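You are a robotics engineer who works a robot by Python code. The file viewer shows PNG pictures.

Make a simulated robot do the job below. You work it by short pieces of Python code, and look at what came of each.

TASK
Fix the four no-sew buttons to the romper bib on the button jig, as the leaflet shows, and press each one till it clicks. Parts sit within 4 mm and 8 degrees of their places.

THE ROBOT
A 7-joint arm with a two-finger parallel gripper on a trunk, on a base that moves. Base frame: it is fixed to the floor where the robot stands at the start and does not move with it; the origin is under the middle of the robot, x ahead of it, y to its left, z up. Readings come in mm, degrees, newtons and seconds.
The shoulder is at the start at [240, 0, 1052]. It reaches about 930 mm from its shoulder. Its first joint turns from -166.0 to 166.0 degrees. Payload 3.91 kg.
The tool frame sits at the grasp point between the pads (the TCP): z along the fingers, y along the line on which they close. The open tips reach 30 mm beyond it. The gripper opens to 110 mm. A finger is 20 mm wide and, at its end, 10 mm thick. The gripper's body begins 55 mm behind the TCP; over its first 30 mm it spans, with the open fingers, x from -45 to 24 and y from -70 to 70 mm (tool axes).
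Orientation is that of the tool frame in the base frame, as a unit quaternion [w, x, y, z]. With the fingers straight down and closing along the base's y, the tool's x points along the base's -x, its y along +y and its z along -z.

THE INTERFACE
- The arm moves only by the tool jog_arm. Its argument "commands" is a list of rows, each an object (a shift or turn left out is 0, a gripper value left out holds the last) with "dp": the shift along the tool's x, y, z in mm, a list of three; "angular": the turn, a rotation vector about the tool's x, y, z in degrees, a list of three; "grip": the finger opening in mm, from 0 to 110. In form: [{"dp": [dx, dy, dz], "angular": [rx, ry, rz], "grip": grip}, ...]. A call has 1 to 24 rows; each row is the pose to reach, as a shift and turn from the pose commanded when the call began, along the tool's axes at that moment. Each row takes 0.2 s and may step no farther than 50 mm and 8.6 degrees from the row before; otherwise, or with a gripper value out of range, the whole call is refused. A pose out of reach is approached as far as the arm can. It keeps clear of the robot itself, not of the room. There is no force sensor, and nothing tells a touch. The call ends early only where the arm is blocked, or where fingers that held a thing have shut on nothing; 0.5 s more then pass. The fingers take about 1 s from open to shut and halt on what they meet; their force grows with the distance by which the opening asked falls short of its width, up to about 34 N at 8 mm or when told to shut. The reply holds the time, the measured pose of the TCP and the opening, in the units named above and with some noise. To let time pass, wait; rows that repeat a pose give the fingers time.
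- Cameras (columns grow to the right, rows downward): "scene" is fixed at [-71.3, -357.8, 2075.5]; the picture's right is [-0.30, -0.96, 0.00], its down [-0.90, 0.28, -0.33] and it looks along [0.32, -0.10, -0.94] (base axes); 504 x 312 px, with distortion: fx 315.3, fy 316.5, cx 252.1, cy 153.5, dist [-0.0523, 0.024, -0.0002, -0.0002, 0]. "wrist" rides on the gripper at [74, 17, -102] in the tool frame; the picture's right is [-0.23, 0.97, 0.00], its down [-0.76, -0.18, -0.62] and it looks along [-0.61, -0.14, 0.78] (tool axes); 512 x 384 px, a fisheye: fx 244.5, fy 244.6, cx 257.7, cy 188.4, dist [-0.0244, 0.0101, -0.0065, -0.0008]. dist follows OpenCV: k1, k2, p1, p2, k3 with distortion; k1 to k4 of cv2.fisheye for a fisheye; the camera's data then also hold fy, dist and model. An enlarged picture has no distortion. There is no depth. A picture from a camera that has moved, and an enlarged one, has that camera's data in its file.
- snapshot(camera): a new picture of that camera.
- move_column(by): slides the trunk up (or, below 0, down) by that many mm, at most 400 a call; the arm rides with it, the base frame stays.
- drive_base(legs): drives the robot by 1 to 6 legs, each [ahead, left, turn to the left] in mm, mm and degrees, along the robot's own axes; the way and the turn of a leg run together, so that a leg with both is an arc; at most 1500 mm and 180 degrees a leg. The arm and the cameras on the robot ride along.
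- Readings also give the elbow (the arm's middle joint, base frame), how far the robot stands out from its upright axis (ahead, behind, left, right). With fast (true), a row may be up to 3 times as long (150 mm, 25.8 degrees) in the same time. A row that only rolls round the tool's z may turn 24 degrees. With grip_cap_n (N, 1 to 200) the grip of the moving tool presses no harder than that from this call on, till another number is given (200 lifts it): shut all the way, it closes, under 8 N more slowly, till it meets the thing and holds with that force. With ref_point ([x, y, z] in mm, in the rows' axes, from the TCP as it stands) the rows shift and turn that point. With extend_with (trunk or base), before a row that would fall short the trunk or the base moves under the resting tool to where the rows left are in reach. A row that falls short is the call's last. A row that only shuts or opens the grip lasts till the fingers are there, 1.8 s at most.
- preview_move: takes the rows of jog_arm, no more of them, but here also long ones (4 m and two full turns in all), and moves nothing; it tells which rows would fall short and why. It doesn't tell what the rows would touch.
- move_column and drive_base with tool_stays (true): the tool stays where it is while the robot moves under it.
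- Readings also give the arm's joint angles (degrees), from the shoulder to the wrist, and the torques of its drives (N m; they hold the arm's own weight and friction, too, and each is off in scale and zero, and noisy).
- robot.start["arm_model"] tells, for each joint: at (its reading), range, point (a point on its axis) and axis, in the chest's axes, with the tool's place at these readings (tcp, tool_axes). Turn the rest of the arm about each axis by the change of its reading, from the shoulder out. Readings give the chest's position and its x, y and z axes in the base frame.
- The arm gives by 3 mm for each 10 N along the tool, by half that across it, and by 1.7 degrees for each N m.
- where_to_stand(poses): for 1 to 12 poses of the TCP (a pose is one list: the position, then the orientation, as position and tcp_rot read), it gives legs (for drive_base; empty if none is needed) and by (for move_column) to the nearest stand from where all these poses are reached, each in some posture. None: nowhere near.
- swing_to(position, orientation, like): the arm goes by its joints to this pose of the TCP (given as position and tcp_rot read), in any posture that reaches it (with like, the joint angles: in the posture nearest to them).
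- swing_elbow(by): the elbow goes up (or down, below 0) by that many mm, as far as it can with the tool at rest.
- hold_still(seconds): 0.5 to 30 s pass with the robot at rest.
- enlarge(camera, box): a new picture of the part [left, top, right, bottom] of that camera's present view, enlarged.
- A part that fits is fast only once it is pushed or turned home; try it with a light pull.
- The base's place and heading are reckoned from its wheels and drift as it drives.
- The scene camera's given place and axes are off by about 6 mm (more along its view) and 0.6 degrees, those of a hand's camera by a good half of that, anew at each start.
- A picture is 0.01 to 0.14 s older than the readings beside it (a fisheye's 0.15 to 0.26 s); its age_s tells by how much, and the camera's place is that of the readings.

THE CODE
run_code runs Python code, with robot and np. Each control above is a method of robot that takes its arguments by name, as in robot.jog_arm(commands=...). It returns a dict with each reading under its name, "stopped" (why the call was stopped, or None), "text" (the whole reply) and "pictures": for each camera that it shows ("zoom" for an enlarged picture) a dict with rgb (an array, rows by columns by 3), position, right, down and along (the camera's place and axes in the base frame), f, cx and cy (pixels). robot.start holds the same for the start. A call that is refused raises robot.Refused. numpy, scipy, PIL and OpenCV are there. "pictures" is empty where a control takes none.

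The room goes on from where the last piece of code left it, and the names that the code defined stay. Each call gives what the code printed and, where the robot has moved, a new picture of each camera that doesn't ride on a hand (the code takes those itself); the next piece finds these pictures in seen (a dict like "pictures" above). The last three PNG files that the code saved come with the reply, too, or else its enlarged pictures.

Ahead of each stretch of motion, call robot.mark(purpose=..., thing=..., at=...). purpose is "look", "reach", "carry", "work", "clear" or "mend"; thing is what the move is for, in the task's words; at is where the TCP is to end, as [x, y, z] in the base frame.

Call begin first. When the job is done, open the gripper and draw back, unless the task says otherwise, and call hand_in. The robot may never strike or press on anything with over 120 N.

Request:
begin()

```text
The code runs in /workdir/runs/start0.
clock: 0.0
position: [249.4, -405.8, 1156.8]
tcp_rot: [0.0, 0.001, 1.0, 0.001]
grip_width: 110.2
joint angles: [29.5, 116.1, 61.9, 101.7, 56.8, 109.0, 36.6]
joint torques: [-0.94, 12.7, -6.83, -3.35, 0.0, -0.12, -0.02]
elbow: [496.5, -179.9, 1225.6]
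trunk travel left (down, up): [-567.0, 115.0]
robot x, y, heading: [0.8, -4.5, 0.2]
stands out: [570.0, 340.0, 340.0, 475.0]
chest position: [139.6, 0.1, 1052.6]
chest axes: [[1.0, 0.0, 0.0], [0.0, 1.0, 0.0], [0.0, 0.0, 1.0]]
at 0 s; pictures: scene
```

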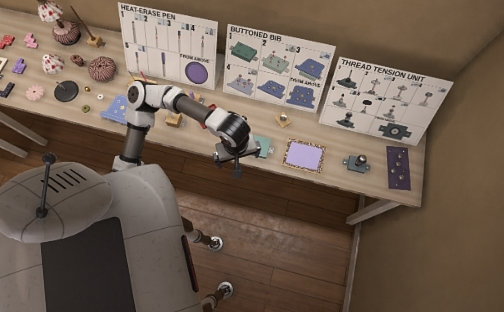

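```python
print(robot.start.keys())
print(robot.start['arm_model'])
from PIL import Image
def save(p,name,s=1):
    im=Image.fromarray(p['rgb'])
    if s!=1: im=im.resize((int(im.width*s),int(im.height*s)),Image.LANCZOS)
    im.save(name)
r=robot.enlarge(camera='scene',box=[220,20,340,115]); save(r['pictures']['zoom'],'a.png'); print({k:v for k,v in r['pictures']['zoom'].items() if k!='rgb'}, r['pictures']['zoom']['rgb'].shape)
r=robot.enlarge(camera='scene',box=[60,60,300,200]); save(r['pictures']['zoom'],'b.png')
r=robot.snapshot(camera='wrist'); save(r['pictures']['wrist'],'c.png',2);print({k:v for k,v in r['pictures']['wrist'].items() if k!='rgb'})
```

```text
dict_keys(['stopped', 'text', 'clock', 'position', 'tcp_rot', 'grip_width', 'joint angles', 'joint torques', 'elbow', 'trunk travel left (down, up)', 'robot x, y, heading', 'stands out', 'chest position', 'chest axes', 'pictures', 'arm_model'])
{'at': [29.47, 116.15, 61.89, 101.66, 56.83, 108.95, 36.55], 'range': [[-164.0, 164.0], [-66.0, 124.0], [-147.0, 147.0], [2.0, 147.0], [-164.0, 164.0], [-115.0, 115.0], [-172.0, 172.0]], 'point': [[100.0, 0.0, 100.0], [100.0, 0.0, 0.0], [184.4, -47.7, 47.6], [359.6, -182.5, 173.6], [294.7, -267.3, 229.3], [108.6, -405.1, 308.9], [108.6, -405.1, 238.9]], 'axis': [[0.0, 0.0, -1.0], [-0.492, -0.8706, 0.0], [0.7815, -0.4417, 0.4407], [0.1065, -0.6015, -0.7917], [-0.7601, -0.5627, 0.3252], [0.5949, -0.8038, -0.0003], [-0.0005, 0.0, -1.0]], 'slides': [False, False, False, False, False, False, False], 'tcp': [108.5, -405.1, 103.9], 'tool_axes': [[-1.0, 0.0008, 0.0005], [0.0008, 1.0, 0.0], [-0.0005, 0.0, -1.0]]}
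{'position': array([ -71.3, -357.8, 2075.5]), 'right': array([-0.2963, -0.9551,  0.    ]), 'down': array([-0.9014,  0.2797, -0.3305]), 'along': array([ 0.3157, -0.0979, -0.9438]), 'f': 1024.5, 'cx': 160.0, 'cy': 437.2, 'age_s': 0.061} (313, 504, 3)
{'position': array([ 173.4, -387.5, 1257.6]), 'right': array([0.228 , 0.9737, 0.0012]), 'down': array([ 0.7611, -0.179 ,  0.6234]), 'along': array([ 0.6072, -0.1412, -0.7819]), 'f': 244.5, 'cx': 257.7, 'cy': 188.4, 'fy': 244.6, 'dist': array([-0.0244,  0.0101, -0.0065, -0.0008]), 'model': 'fisheye', 'age_s': 0.234}
at 0 s; pictures: a.png, b.png, c.png
```

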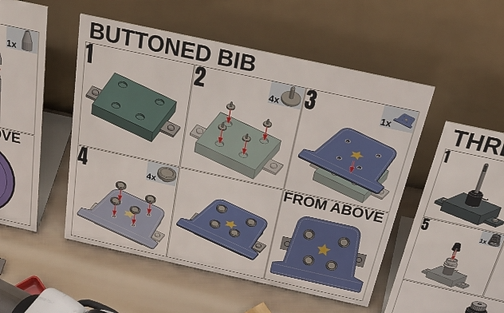

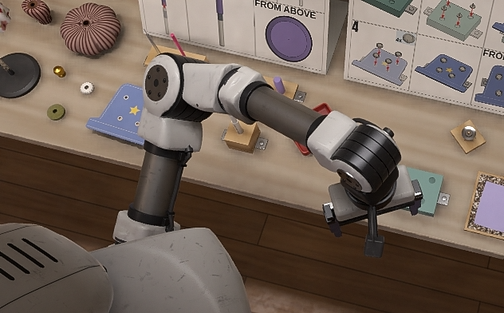

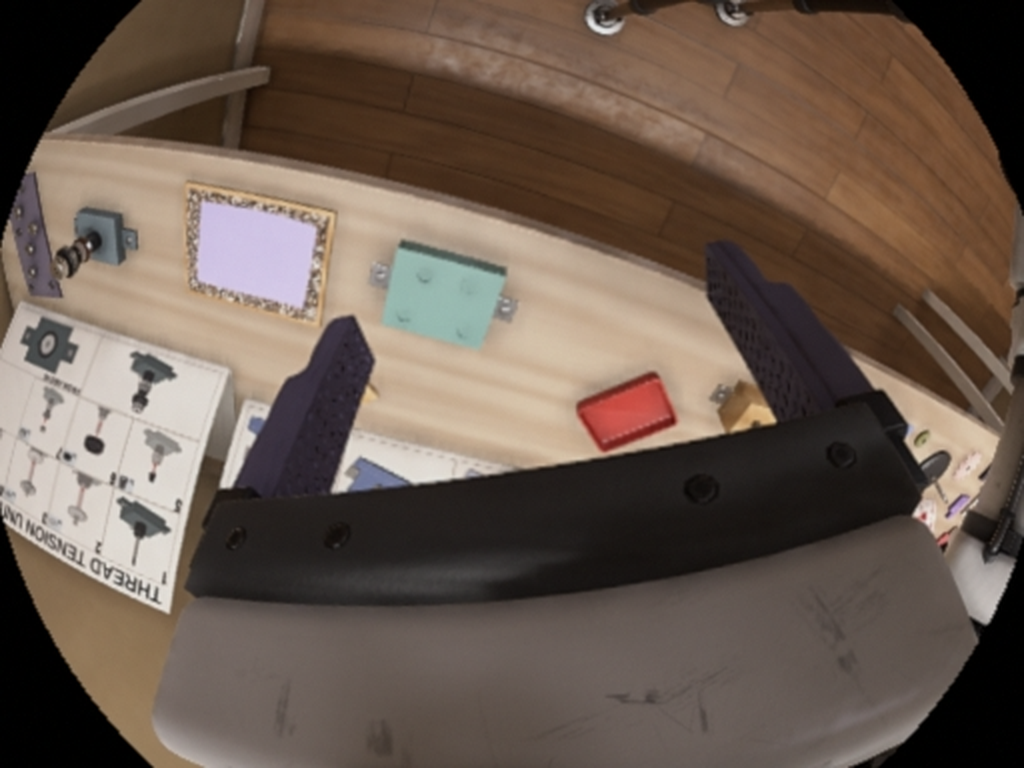

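```python
def zoom(cam,box,name,s=2):
    r=robot.enlarge(camera=cam,box=box); p=r['pictures']['zoom']; save(p,name,s); return p
p=zoom('scene',[225,30,300,77],'a.png')
p=zoom('scene',[220,60,300,110],'b.png')
p=zoom('scene',[270,45,345,115],'c.png')
```

```text
at 0 s; pictures: a.png, b.png, c.png
```

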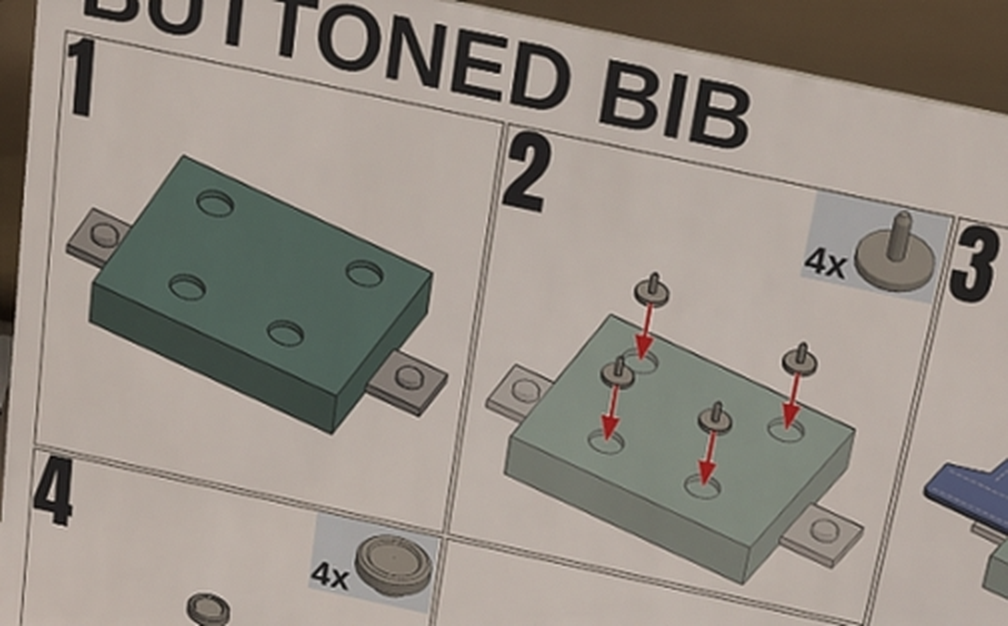

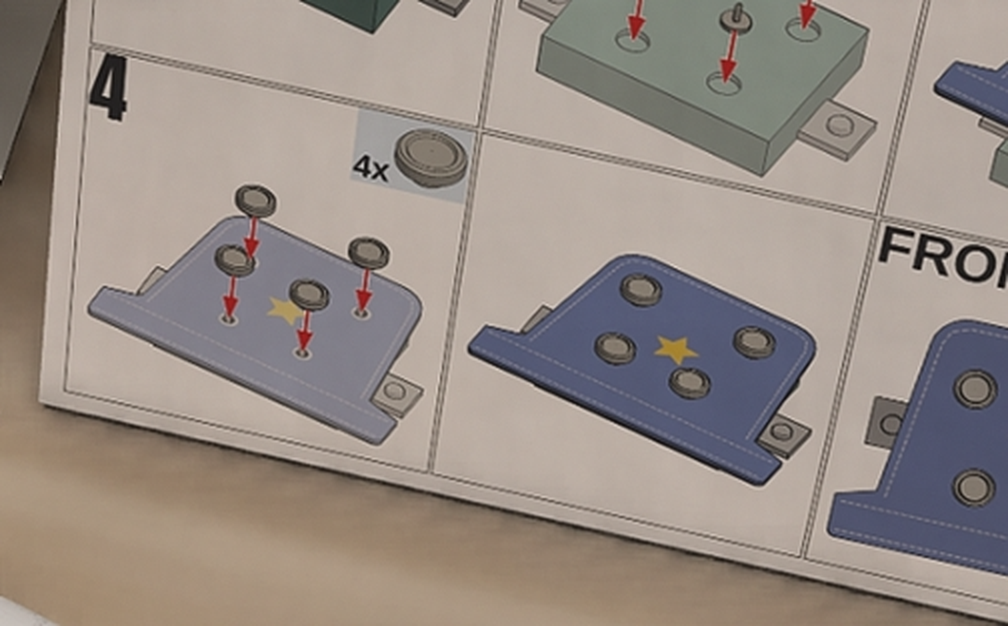

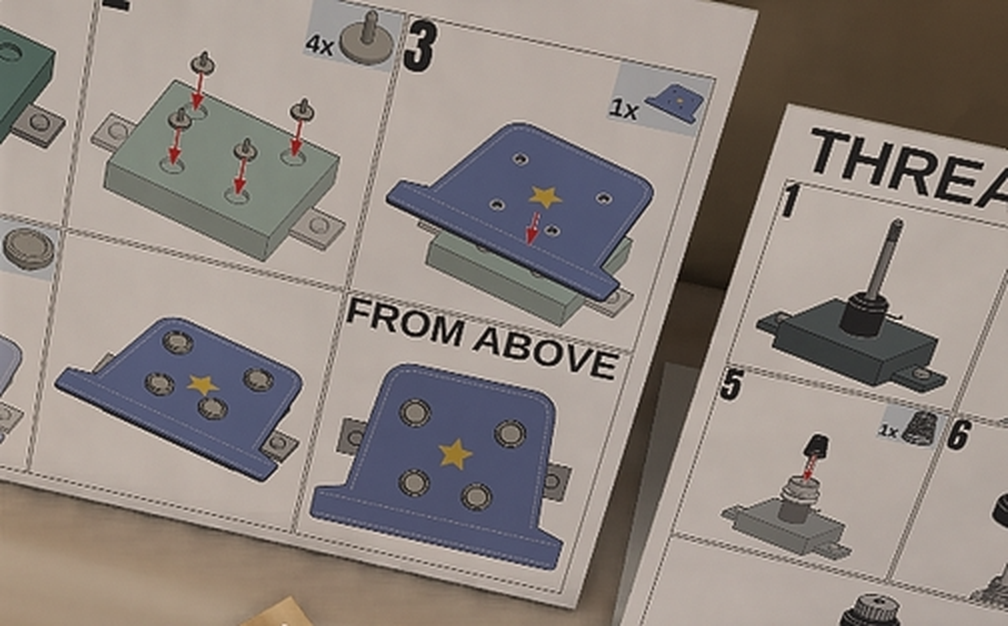

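```python
p=zoom('scene',[0,20,130,130],'a.png')
p=zoom('scene',[80,65,180,135],'b.png')
p=zoom('scene',[235,100,335,180],'c.png')
```

```text
at 0 s; pictures: a.png, b.png, c.png
```

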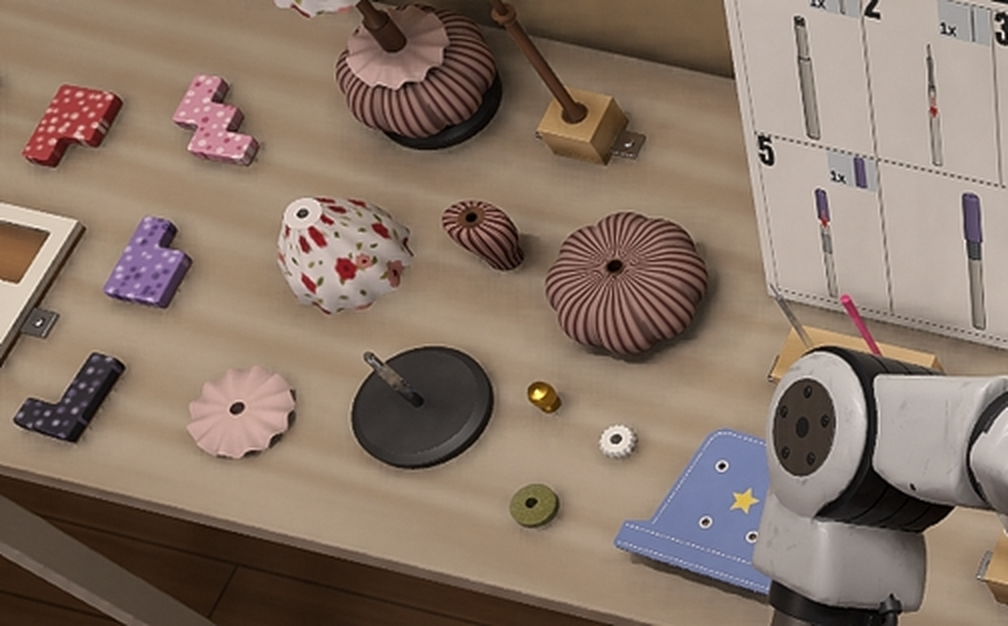

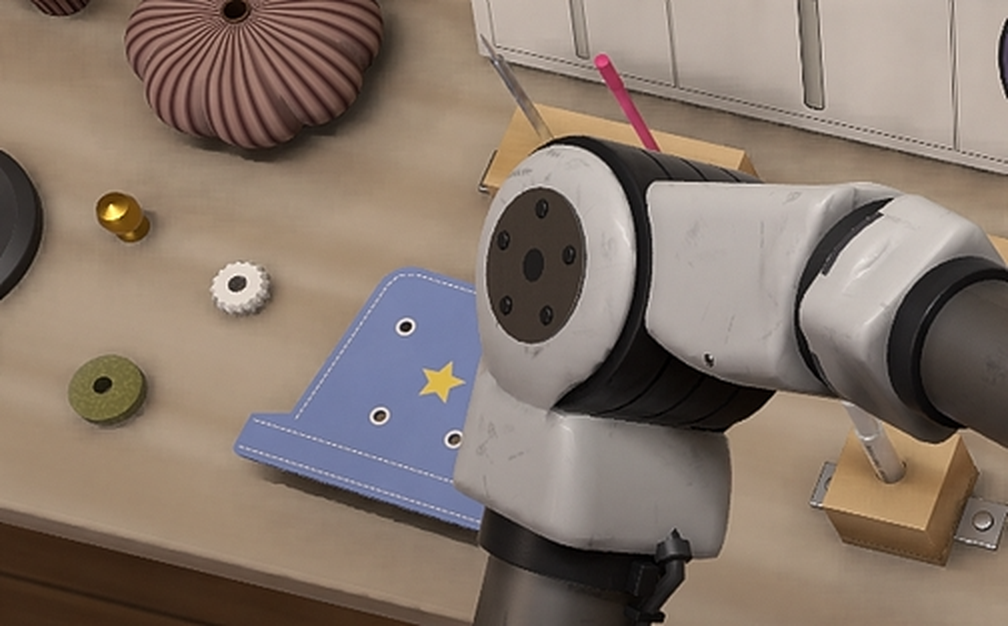

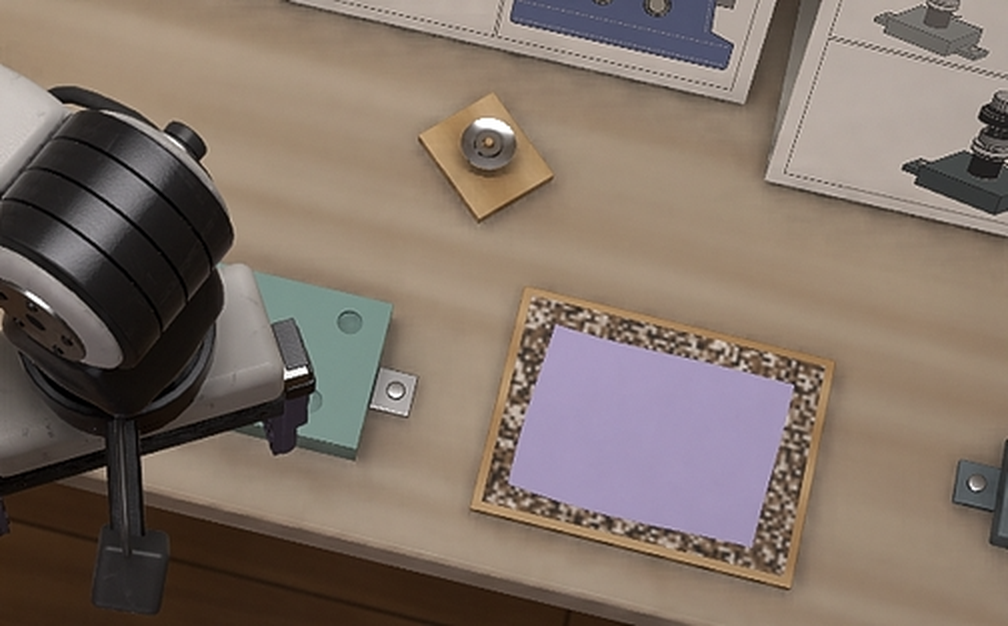

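```python
p=zoom('scene',[365,140,435,195],'a.png')
p=zoom('scene',[320,110,460,230],'b.png')
p=zoom('wrist',[0,75,90,160],'c.png')
```

```text
at 0 s; pictures: a.png, b.png, c.png
```

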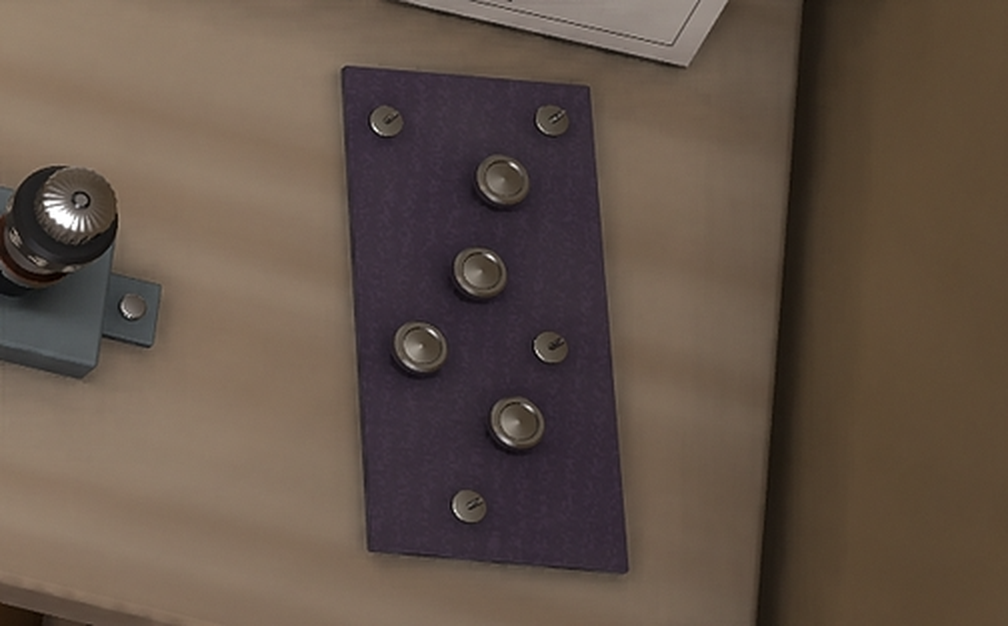

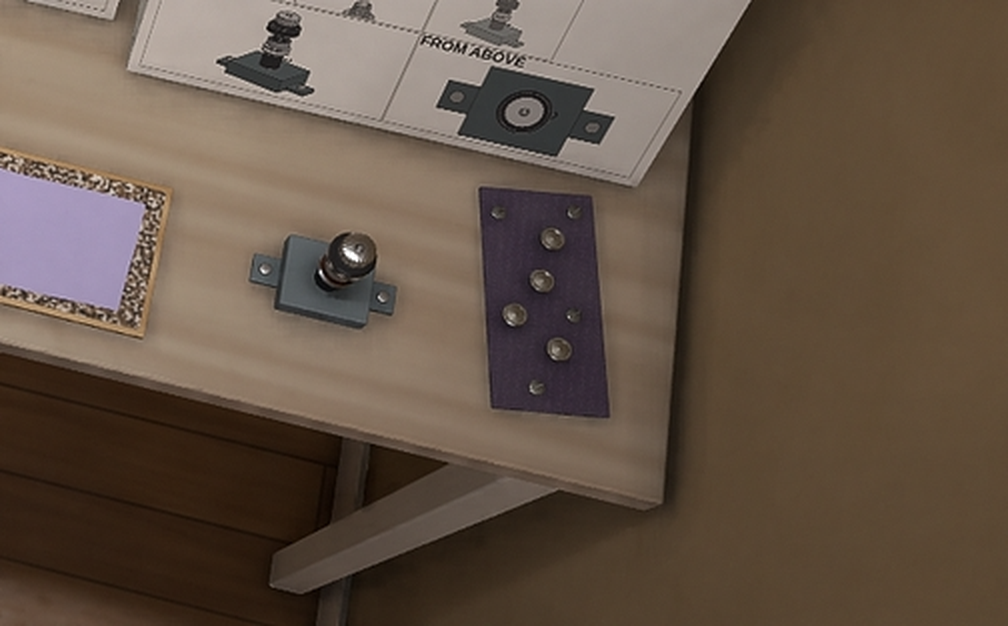

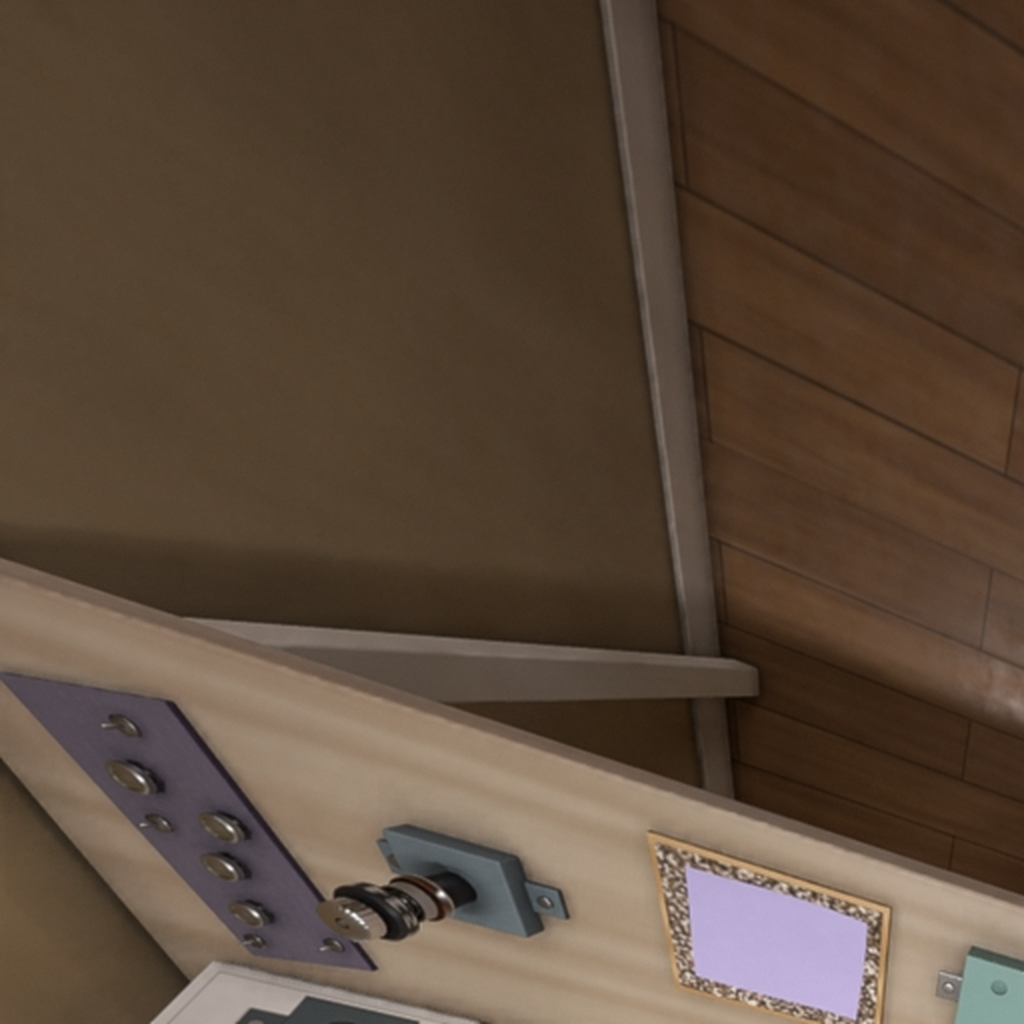

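```python
import cv2
from scipy.spatial.transform import Rotation as Rot
np.set_printoptions(precision=2,suppress=True,linewidth=160)
def axes(p): 
    A=np.array([p['right'],p['down'],p['along']],float).T
    U,S,Vt=np.linalg.svd(A); return U@Vt
def ray(p,u,v):
    K=np.array([[p['f'],0,p['cx']],[0,p.get('fy',p['f']),p['cy']],[0,0,1]],float)
    pt=np.array([[[u,v]]],float)
    if p.get('model')=='fisheye': n=cv2.fisheye.undistortPoints(pt,K,np.array(p['dist'],float))[0,0]
    elif 'dist' in p: n=cv2.undistortPoints(pt,K,np.array(p['dist'],float))[0,0]
    else: n=np.array([(u-K[0,2])/K[0,0],(v-K[1,2])/K[1,1]])
    d=axes(p)@np.array([n[0],n[1],1.]); return np.array(p['position'],float),d/np.linalg.norm(d)
def proj(p,X):
    X=np.atleast_2d(np.array(X,float)); c=(X-np.array(p['position']))@axes(p)
    K=np.array([[p['f'],0,p['cx']],[0,p.get('fy',p['f']),p['cy']],[0,0,1]],float)
    if p.get('model')=='fisheye': uv=cv2.fisheye.projectPoints(c[None],np.zeros(3),np.zeros(3),K,np.array(p['dist'],float))[0][0]
    elif 'dist' in p: uv=cv2.projectPoints(c,np.zeros(3),np.zeros(3),K,np.array(p['dist'],float))[0][:,0]
    else: uv=np.c_[K[0,0]*c[:,0]/c[:,2]+K[0,2],K[1,1]*c[:,1]/c[:,2]+K[1,2]]
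    return uv
def onz(p,u,v,z):
    o,d=ray(p,u,v); return o+d*(z-o[2])/d[2]
def tri(rays):
    A=np.zeros((3,3));b=np.zeros(3)
    for o,d in rays:
        M=np.eye(3)-np.outer(d,d);A+=M;b+=M@o
    X=np.linalg.solve(A,b)
    return X,[float(np.linalg.norm(np.cross(X-o,d))) for o,d in rays]
def info(p): return {k:v for k,v in p.items() if k!='rgb'}
S1=zoom('scene',[245,125,330,178],'a.png')
W1=zoom('wrist',[175,100,275,190],'b.png')
W2=zoom('wrist',[80,80,180,170],'c.png')
print(info(S1),info(W1),info(W2),W1['rgb'].shape,sep='\n')
```

```text
{'position': array([ -71.3, -357.8, 2075.5]), 'right': array([-0.3 , -0.96,  0.  ]), 'down': array([-0.9 ,  0.28, -0.33]), 'along': array([ 0.32, -0.1 , -0.94]), 'f': 1860.7, 'cx': 42.3, 'cy': 167.8, 'age_s': 0.061}
{'position': array([ 173.4, -387.5, 1257.6]), 'right': array([0.23, 0.97, 0.  ]), 'down': array([ 0.76, -0.18,  0.62]), 'along': array([ 0.61, -0.14, -0.78]), 'f': 1148.3, 'cx': 426.4, 'cy': 479.8, 'age_s': 0.234}
{'position': array([ 173.4, -387.5, 1257.6]), 'right': array([0.23, 0.97, 0.  ]), 'down': array([ 0.76, -0.18,  0.62]), 'along': array([ 0.61, -0.14, -0.78]), 'f': 763.4, 'cx': 764.0, 'cy': 518.7, 'age_s': 0.234}
(512, 512, 3)
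at 0 s; pictures: a.png, b.png, c.png
```

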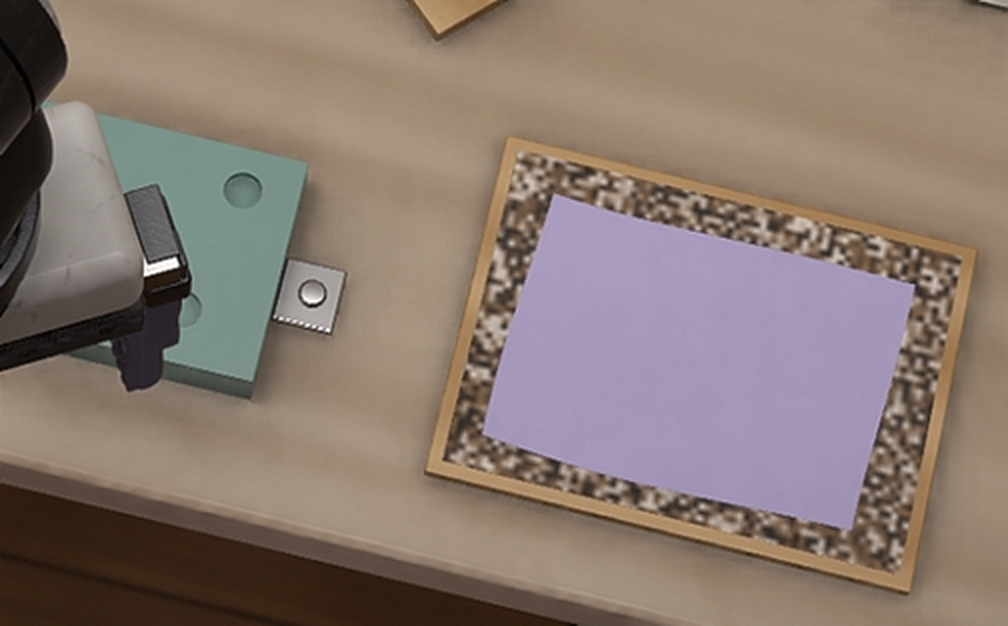

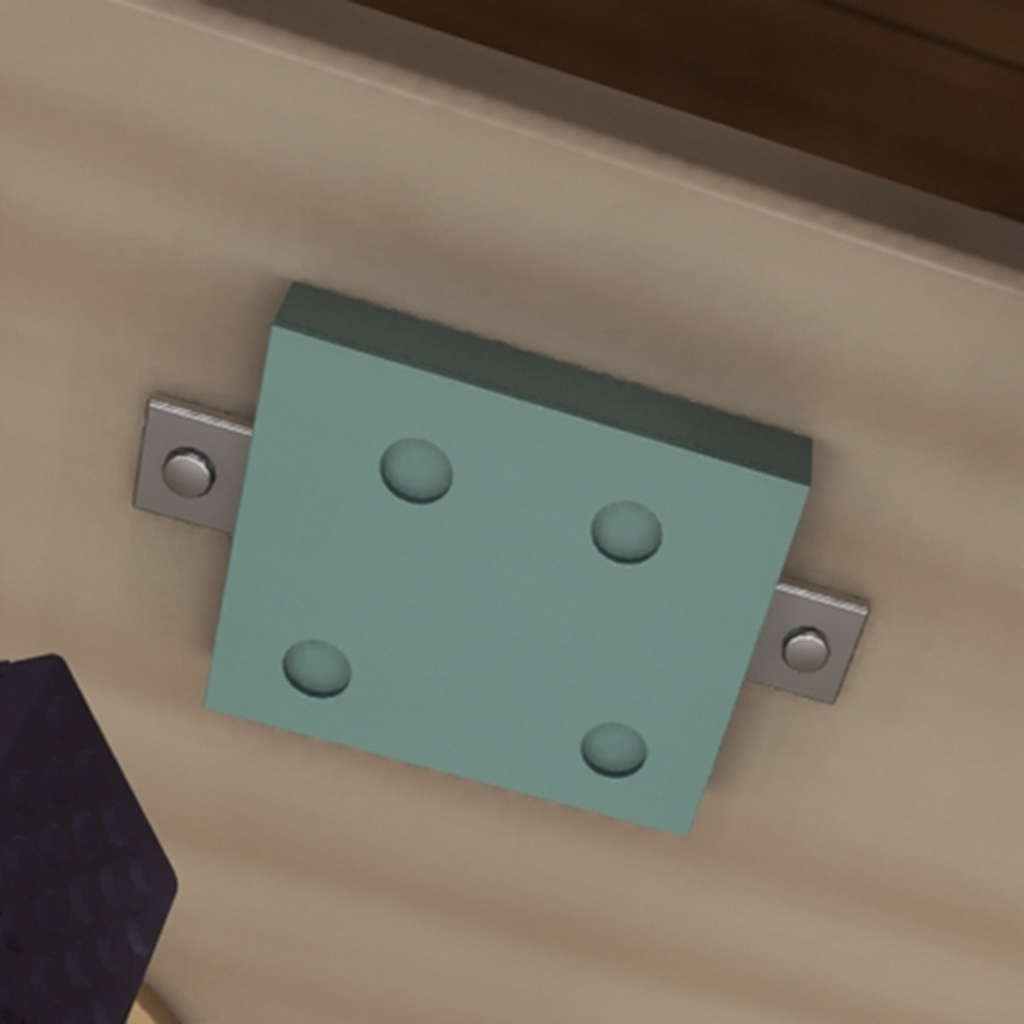

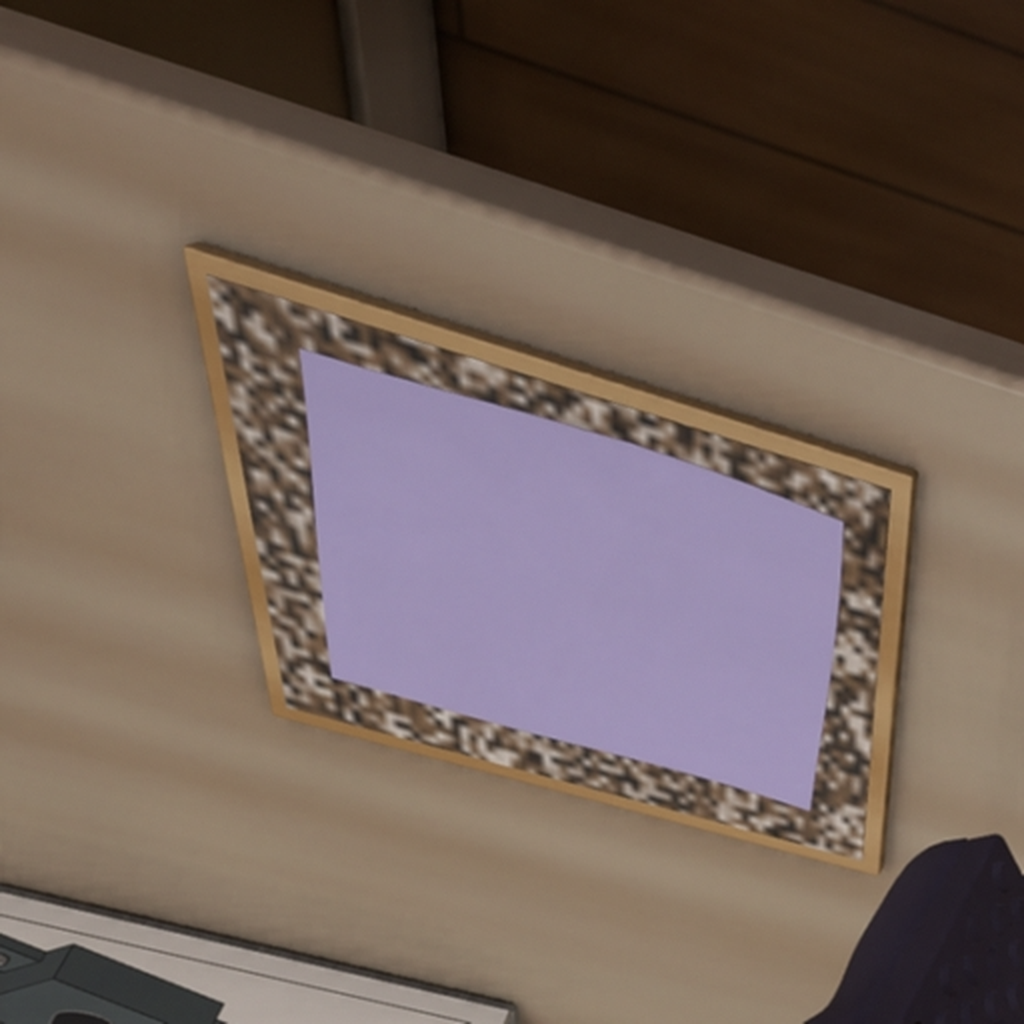

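```python
def r2(p,U,V,s=2): return ray(p,(U+.5)/s-.5,(V+.5)/s-.5)
def z2(p,U,V,z,s=2): return onz(p,(U+.5)/s-.5,(V+.5)/s-.5,z)
for a,b in [((554,194),(810,809)),((914,285),(333,678)),((852,529),(300,349)),((483,433),(843,521))]:
    print(tri([r2(S1,*a),r2(W2,*b)]))
for a,b in [((243,190),(317,668)),((307,162),(205,707)),((252,381),(274,325)),((312,293),(187,473))]:
    print(tri([r2(S1,*a),r2(W1,*b)]))
S2=zoom('scene',[365,140,435,195],'a.png')
W3=zoom('wrist',[0,75,90,160],'c.png')
for a,b in [((343,67),(376,968)),((368,550),(166,699)),((628,572),(0,673)),((468,506),(123,726)),((550,347),(159,823)),((386,121),(333,946)),((517,423),(128,777)),((420,347),(220,827))]:
    print(tri([r2(S2,*a),r2(W3,*b)]))
import os; os.remove('a.png'); os.remove('c.png')
p=zoom('scene',[130,130,400,312],'a.png')
```

```text
(array([ 349.89, -660.06,  841.37]), [6.524452448250856, 6.524452448250878])
(array([ 279.06, -771.71,  841.2 ]), [5.7714991258838575, 5.7714991258837305])
(array([ 201.38, -721.23,  834.22]), [4.205459373854789, 4.205459373854916])
(array([ 275.64, -611.32,  826.03]), [4.9896228395237685, 4.9896228395238476])
(array([ 374.97, -548.29,  865.51]), [7.1238497874469875, 7.1238497874471465])
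(array([ 379.07, -573.71,  863.93]), [7.006949606868155, 7.006949606868139])
(array([ 315.03, -535.66,  840.53]), [6.357575721359628, 6.357575721359569])
(array([ 340.73, -565.76,  838.33]), [6.603430991180293, 6.603430991180498])
(array([  211.12, -1039.83,   838.35]), [4.328579725889951, 4.3285797258899255])
(array([  39.15, -968.64,  840.16]), [3.363617087290286, 3.3636170872902094])
(array([    5.19, -1054.55,   838.62]), [3.9931515782182854, 3.9931515782181743])
(array([   43.49, -1007.63,   844.66]), [4.0947026150317605, 4.094702615031796])
(array([   88.73, -1062.34,   843.73]), [4.3541956019913926, 4.354195601991185])
(array([  186.37, -1042.59,   844.92]), [5.245610749330434, 5.245610749330291])
(array([   65.54, -1034.74,   850.21]), [4.149640922389778, 4.149640922389594])
(array([  101.74, -1014.37,   849.29]), [4.182917165398885, 4.182917165398907])
at 0 s; pictures: a.png
```

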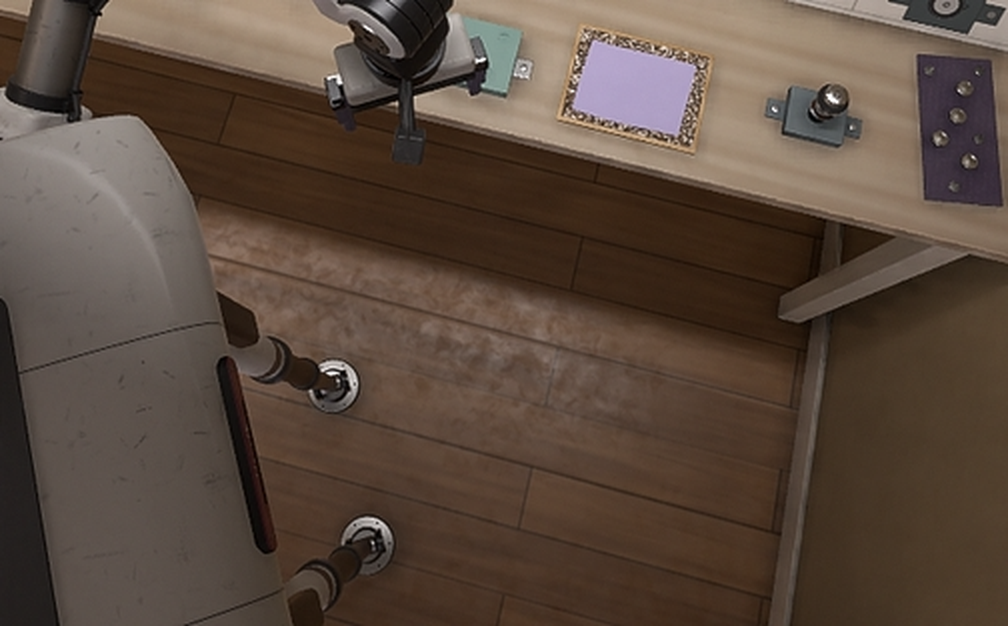

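```python
S0=robot.snapshot(camera='scene')['pictures']['scene']; save(S0,'a.png',3)
ZT=836
for n,(u,v),z in [('edge L',(0,104),ZT),('edge M',(250,166),ZT),('corner R',(421,205),ZT),('back R',(428,105),ZT),('bib',(123,110),ZT),('mat',(398,167),ZT),('jig',(260,146),ZT+20),('wallfoot',(352,311),0),('wallfoot2',(362,225),0),('foot',(216,242),0),('foot2',(225,289),0),('leaflet3 L',(318,122),ZT),('leaflet3 R',(424,148),ZT),('leaflet2 L',(223,93),ZT),('leaflet2 R',(314,113),ZT),('tension',(356,163),ZT),('leg',(347,221),0),('leg',(55,155),0)]:
    print(n,onz(S0,u,v,z))
p=zoom('scene',[0,130,260,312],'b.png')
print(robot.start['text'])
```

```text
edge L [906.65 532.55 836.  ]
edge M [ 294.06 -462.09  836.  ]
corner R [  -64.29 -1066.69   836.  ]
back R [  328.71 -1305.93   836.  ]
bib [705.88  -1.91 836.  ]
mat [  107.48 -1046.8    836.  ]
jig [ 358.17 -525.19  856.  ]
wallfoot [-511.63 -851.11    0.  ]
wallfoot2 [  -59.02 -1111.35     0.  ]
foot [ 121.91 -176.59    0.  ]
foot2 [-163.42 -155.73    0.  ]
leaflet3 L [ 396.19 -801.46  836.  ]
leaflet3 R [  150.24 -1191.58   836.  ]
leaflet2 L [ 654.77 -446.71  836.  ]
leaflet2 R [ 441.61 -800.37  836.  ]
tension [ 175.93 -885.42  836.  ]
leg [   -5.36 -1027.31     0.  ]
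leg [1025.65  763.44    0.  ]
clock: 0.0
position: [249.4, -405.8, 1156.8]
tcp_rot: [0.0, 0.001, 1.0, 0.001]
grip_width: 110.2
joint angles: [29.5, 116.1, 61.9, 101.7, 56.8, 109.0, 36.6]
joint torques: [-0.94, 12.7, -6.83, -3.35, 0.0, -0.12, -0.02]
elbow: [496.5, -179.9, 1225.6]
trunk travel left (down, up): [-567.0, 115.0]
robot x, y, heading: [0.8, -4.5, 0.2]
stands out: [570.0, 340.0, 340.0, 475.0]
chest position: [139.6, 0.1, 1052.6]
chest axes: [[1.0, 0.0, 0.0], [0.0, 1.0, 0.0], [0.0, 0.0, 1.0]]
at 0 s; pictures: a.png, b.png
```

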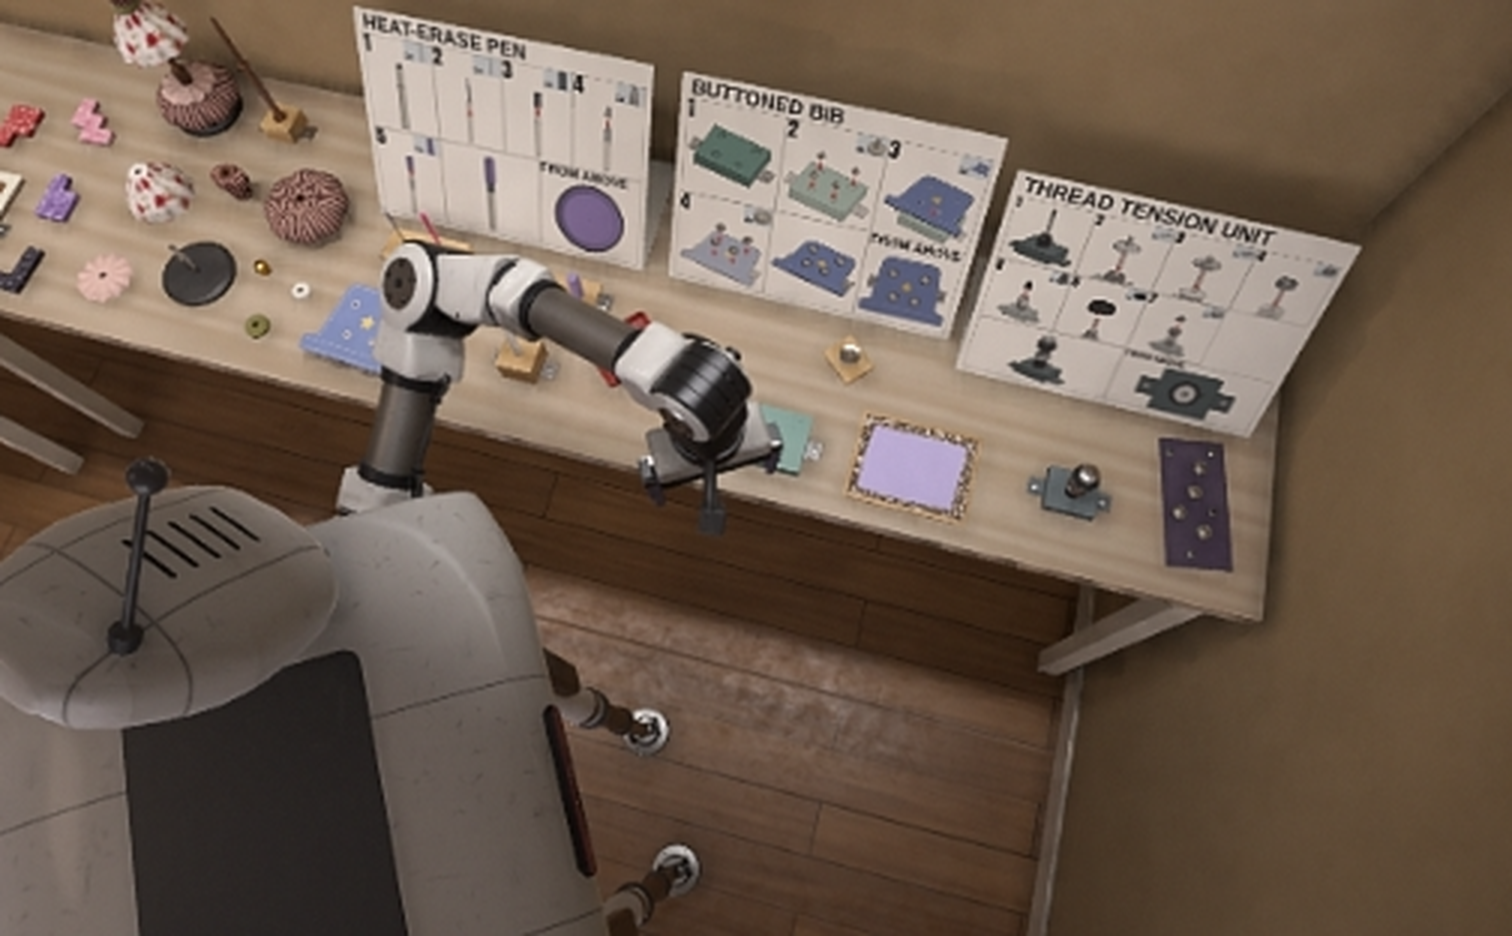

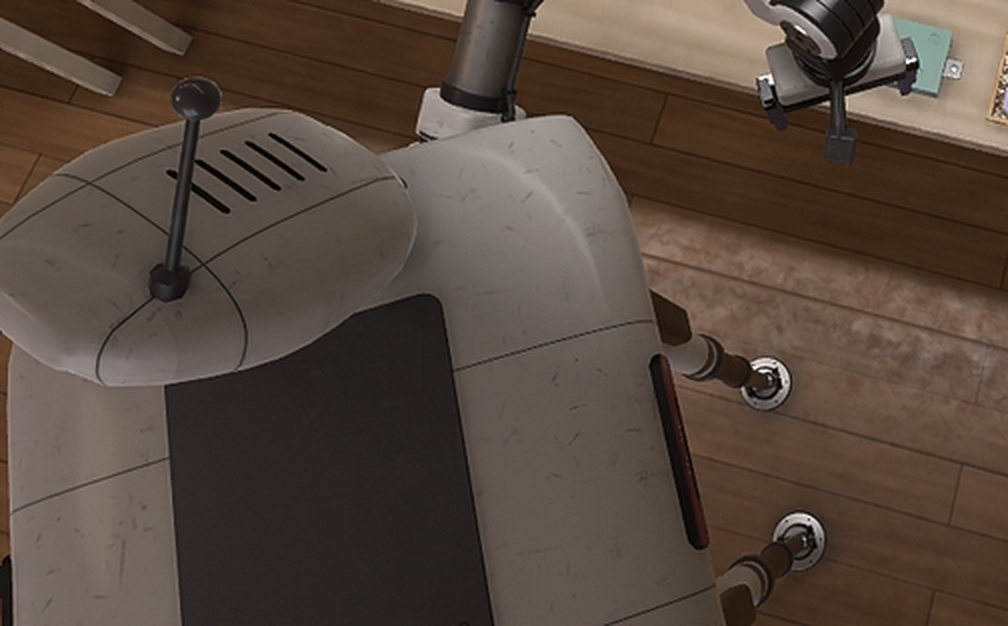

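```python
th=np.radians(-31.25); N=np.array([np.cos(th),np.sin(th),0]); L=np.array([-np.sin(th),np.cos(th),0])
def ab(X): X=np.array(X,float); return np.array([X@N,X@L,X[2]])
def xyz(a,b,z): return a*N+b*L+np.array([0,0,z])
S3=zoom('scene',[90,85,150,130],'a.png')
W4=zoom('wrist',[0,140,140,320],'b.png')
S4=zoom('scene',[310,50,470,160],'c.png')
```

```text
at 0 s; pictures: a.png, b.png, c.png
```

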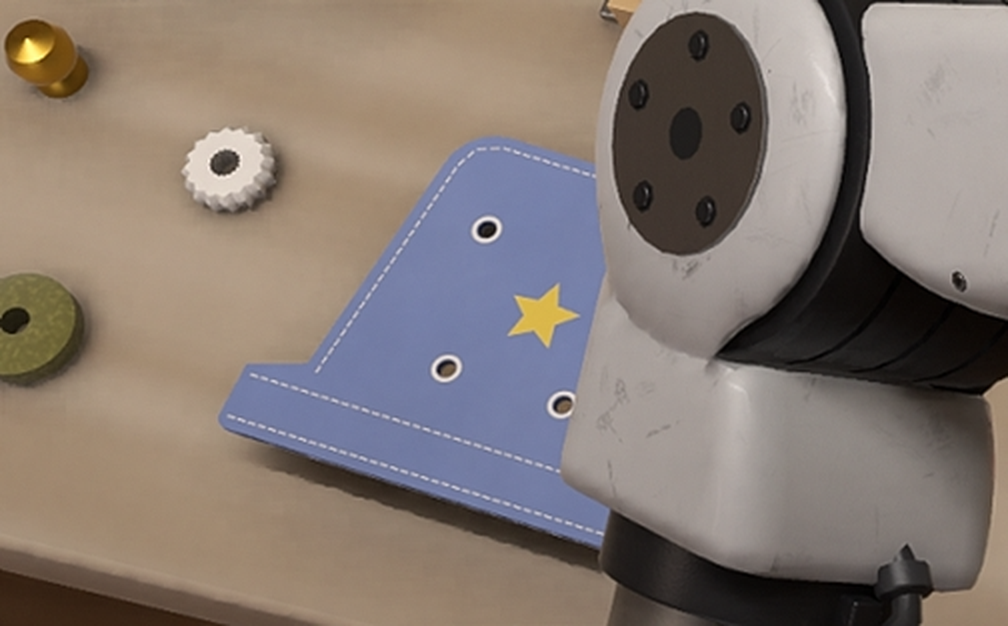

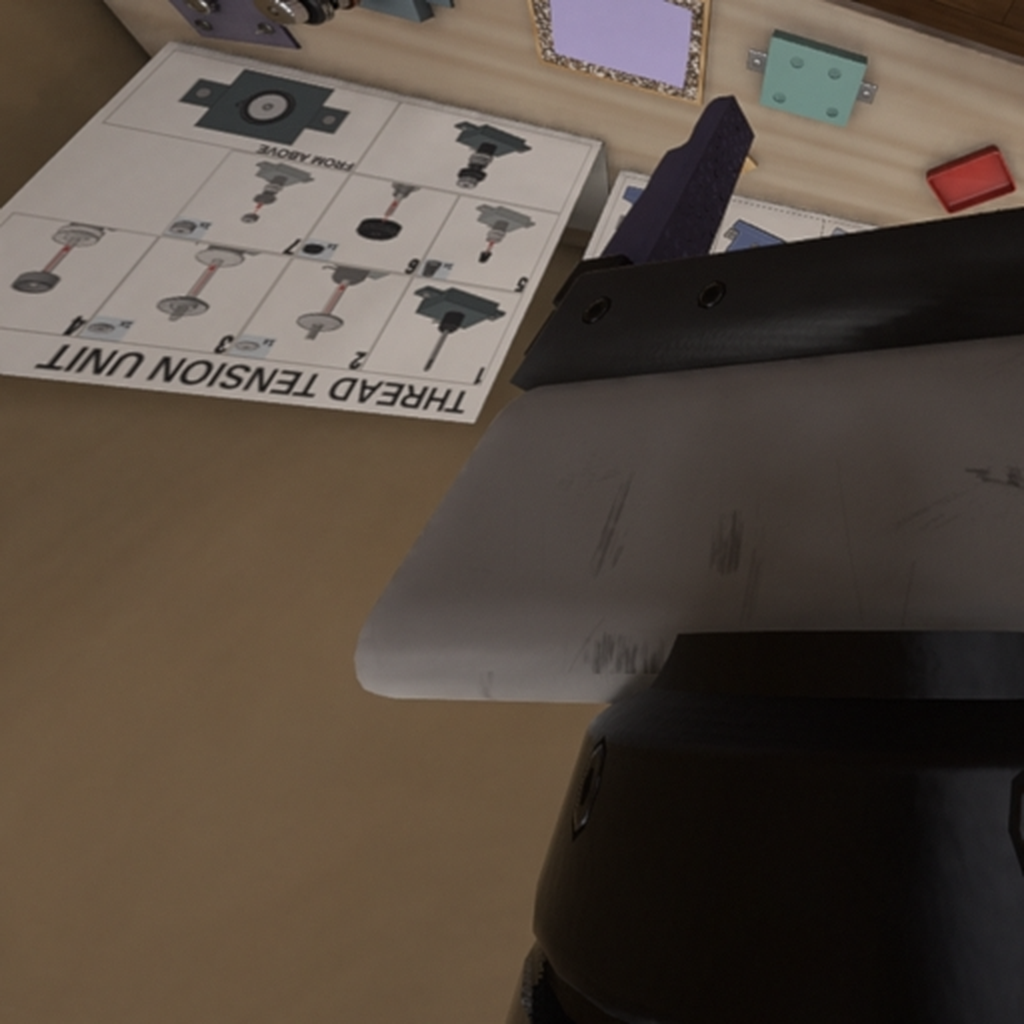

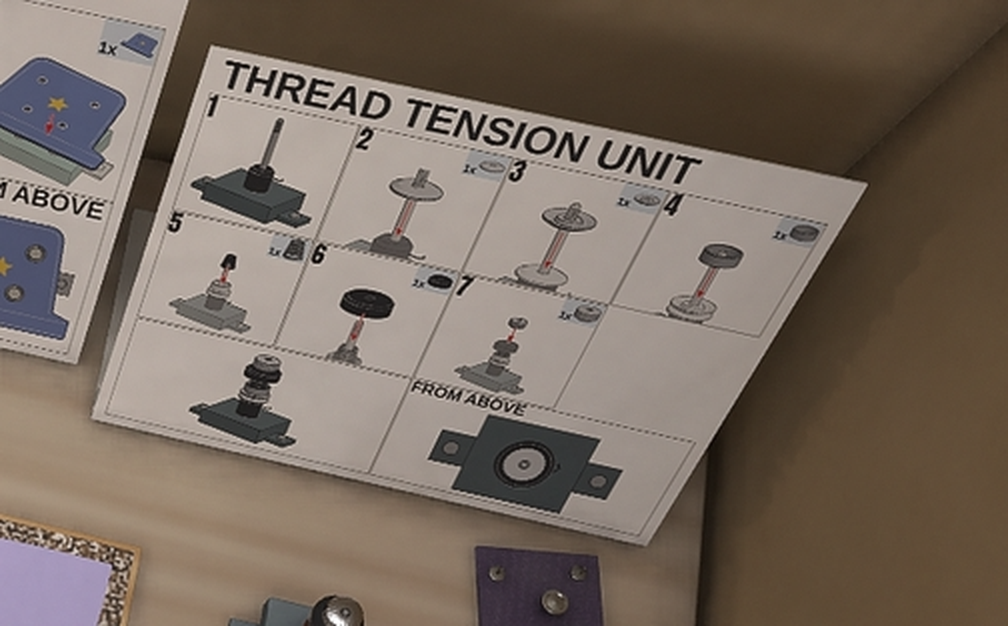

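```python
for a,b in [((210,46),(475,422)),((92,417),(602,141)),((645,546),(170,42))]:
    X,e=tri([r2(S4,*a),r2(W4,*b)]);print(ab(X),e)
for n,uv in dict(h1=(486,229),h2=(446,368),h3=(562,405),c1=(220,424),c2=(246,365),c3=(308,363),top=(495,136),top2=(596,162),bot=(600,545),star=(543,316)).items():
    print(n,ab(z2(S3,*uv,845)))
for n,uv in dict(p1=(386,121),p2=(552,120),p3=(550,347),p4=(468,506)).items(): print(n,ab(z2(S2,*uv,842)))
for n,uv in dict(c1=(503,180),c2=(480,272),c3=(420,347),c4=(517,423)).items(): print(n,ab(z2(S2,*uv,849)))
for uv in [(416,470),(626,532),(317,668),(614,749),(274,325),(810,487),(688,835),(205,707)]: print('jig',ab(z2(W1,*uv,856)))
X,e=tri([r2(S2,80,200),r2(W3,342,921)]);print('tension top',ab(X),e)
p=zoom('wrist',[90,140,200,260],'a.png');p=zoom('wrist',[340,110,460,230],'b.png')
```

```text
[ 896.49 -474.31 1111.51] [6.355080714722886, 6.355080714722884]
[ 753.16 -477.69  842.43] [5.889984192260097, 5.889984192259964]
[ 749.19 -900.22  844.11] [5.741806841058682, 5.741806841058688]
h1 [636.2  395.19 845.  ]
h2 [586.73 388.68 845.  ]
h3 [583.45 348.16 845.  ]
c1 [551.1  450.35 845.  ]
c2 [572.37 450.61 845.  ]
c3 [577.79 431.81 845.  ]
top [668.57 405.2  845.  ]
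top2 [667.55 369.98 845.  ]
bot [540.91 318.54 845.  ]
star [611.42 365.76 845.  ]
p1 [ 696.22 -797.1   842.  ]
p2 [ 711.49 -856.69  842.  ]
p3 [ 623.13 -863.45  842.  ]
p4 [ 556.57 -840.13  842.  ]
c1 [ 680.26 -838.37  849.  ]
c2 [ 642.7  -833.45  849.  ]
c3 [ 608.97 -815.09  849.  ]
c4 [ 588.95 -851.48  849.  ]
jig [ 565.5  -258.15  856.  ]
jig [ 565.87 -216.68  856.  ]
jig [ 615.1  -268.58  856.  ]
jig [ 615.46 -206.4   856.  ]
jig [ 544.89 -288.61  856.  ]
jig [ 545.6 -185.5  856. ]
jig [ 631.88 -185.86  856.  ]
jig [ 631.48 -288.86  856.  ]
tension top [ 605.42 -665.19  930.21] [4.081203464505851, 4.081203464505914]
at 0 s; pictures: a.png, b.png
```

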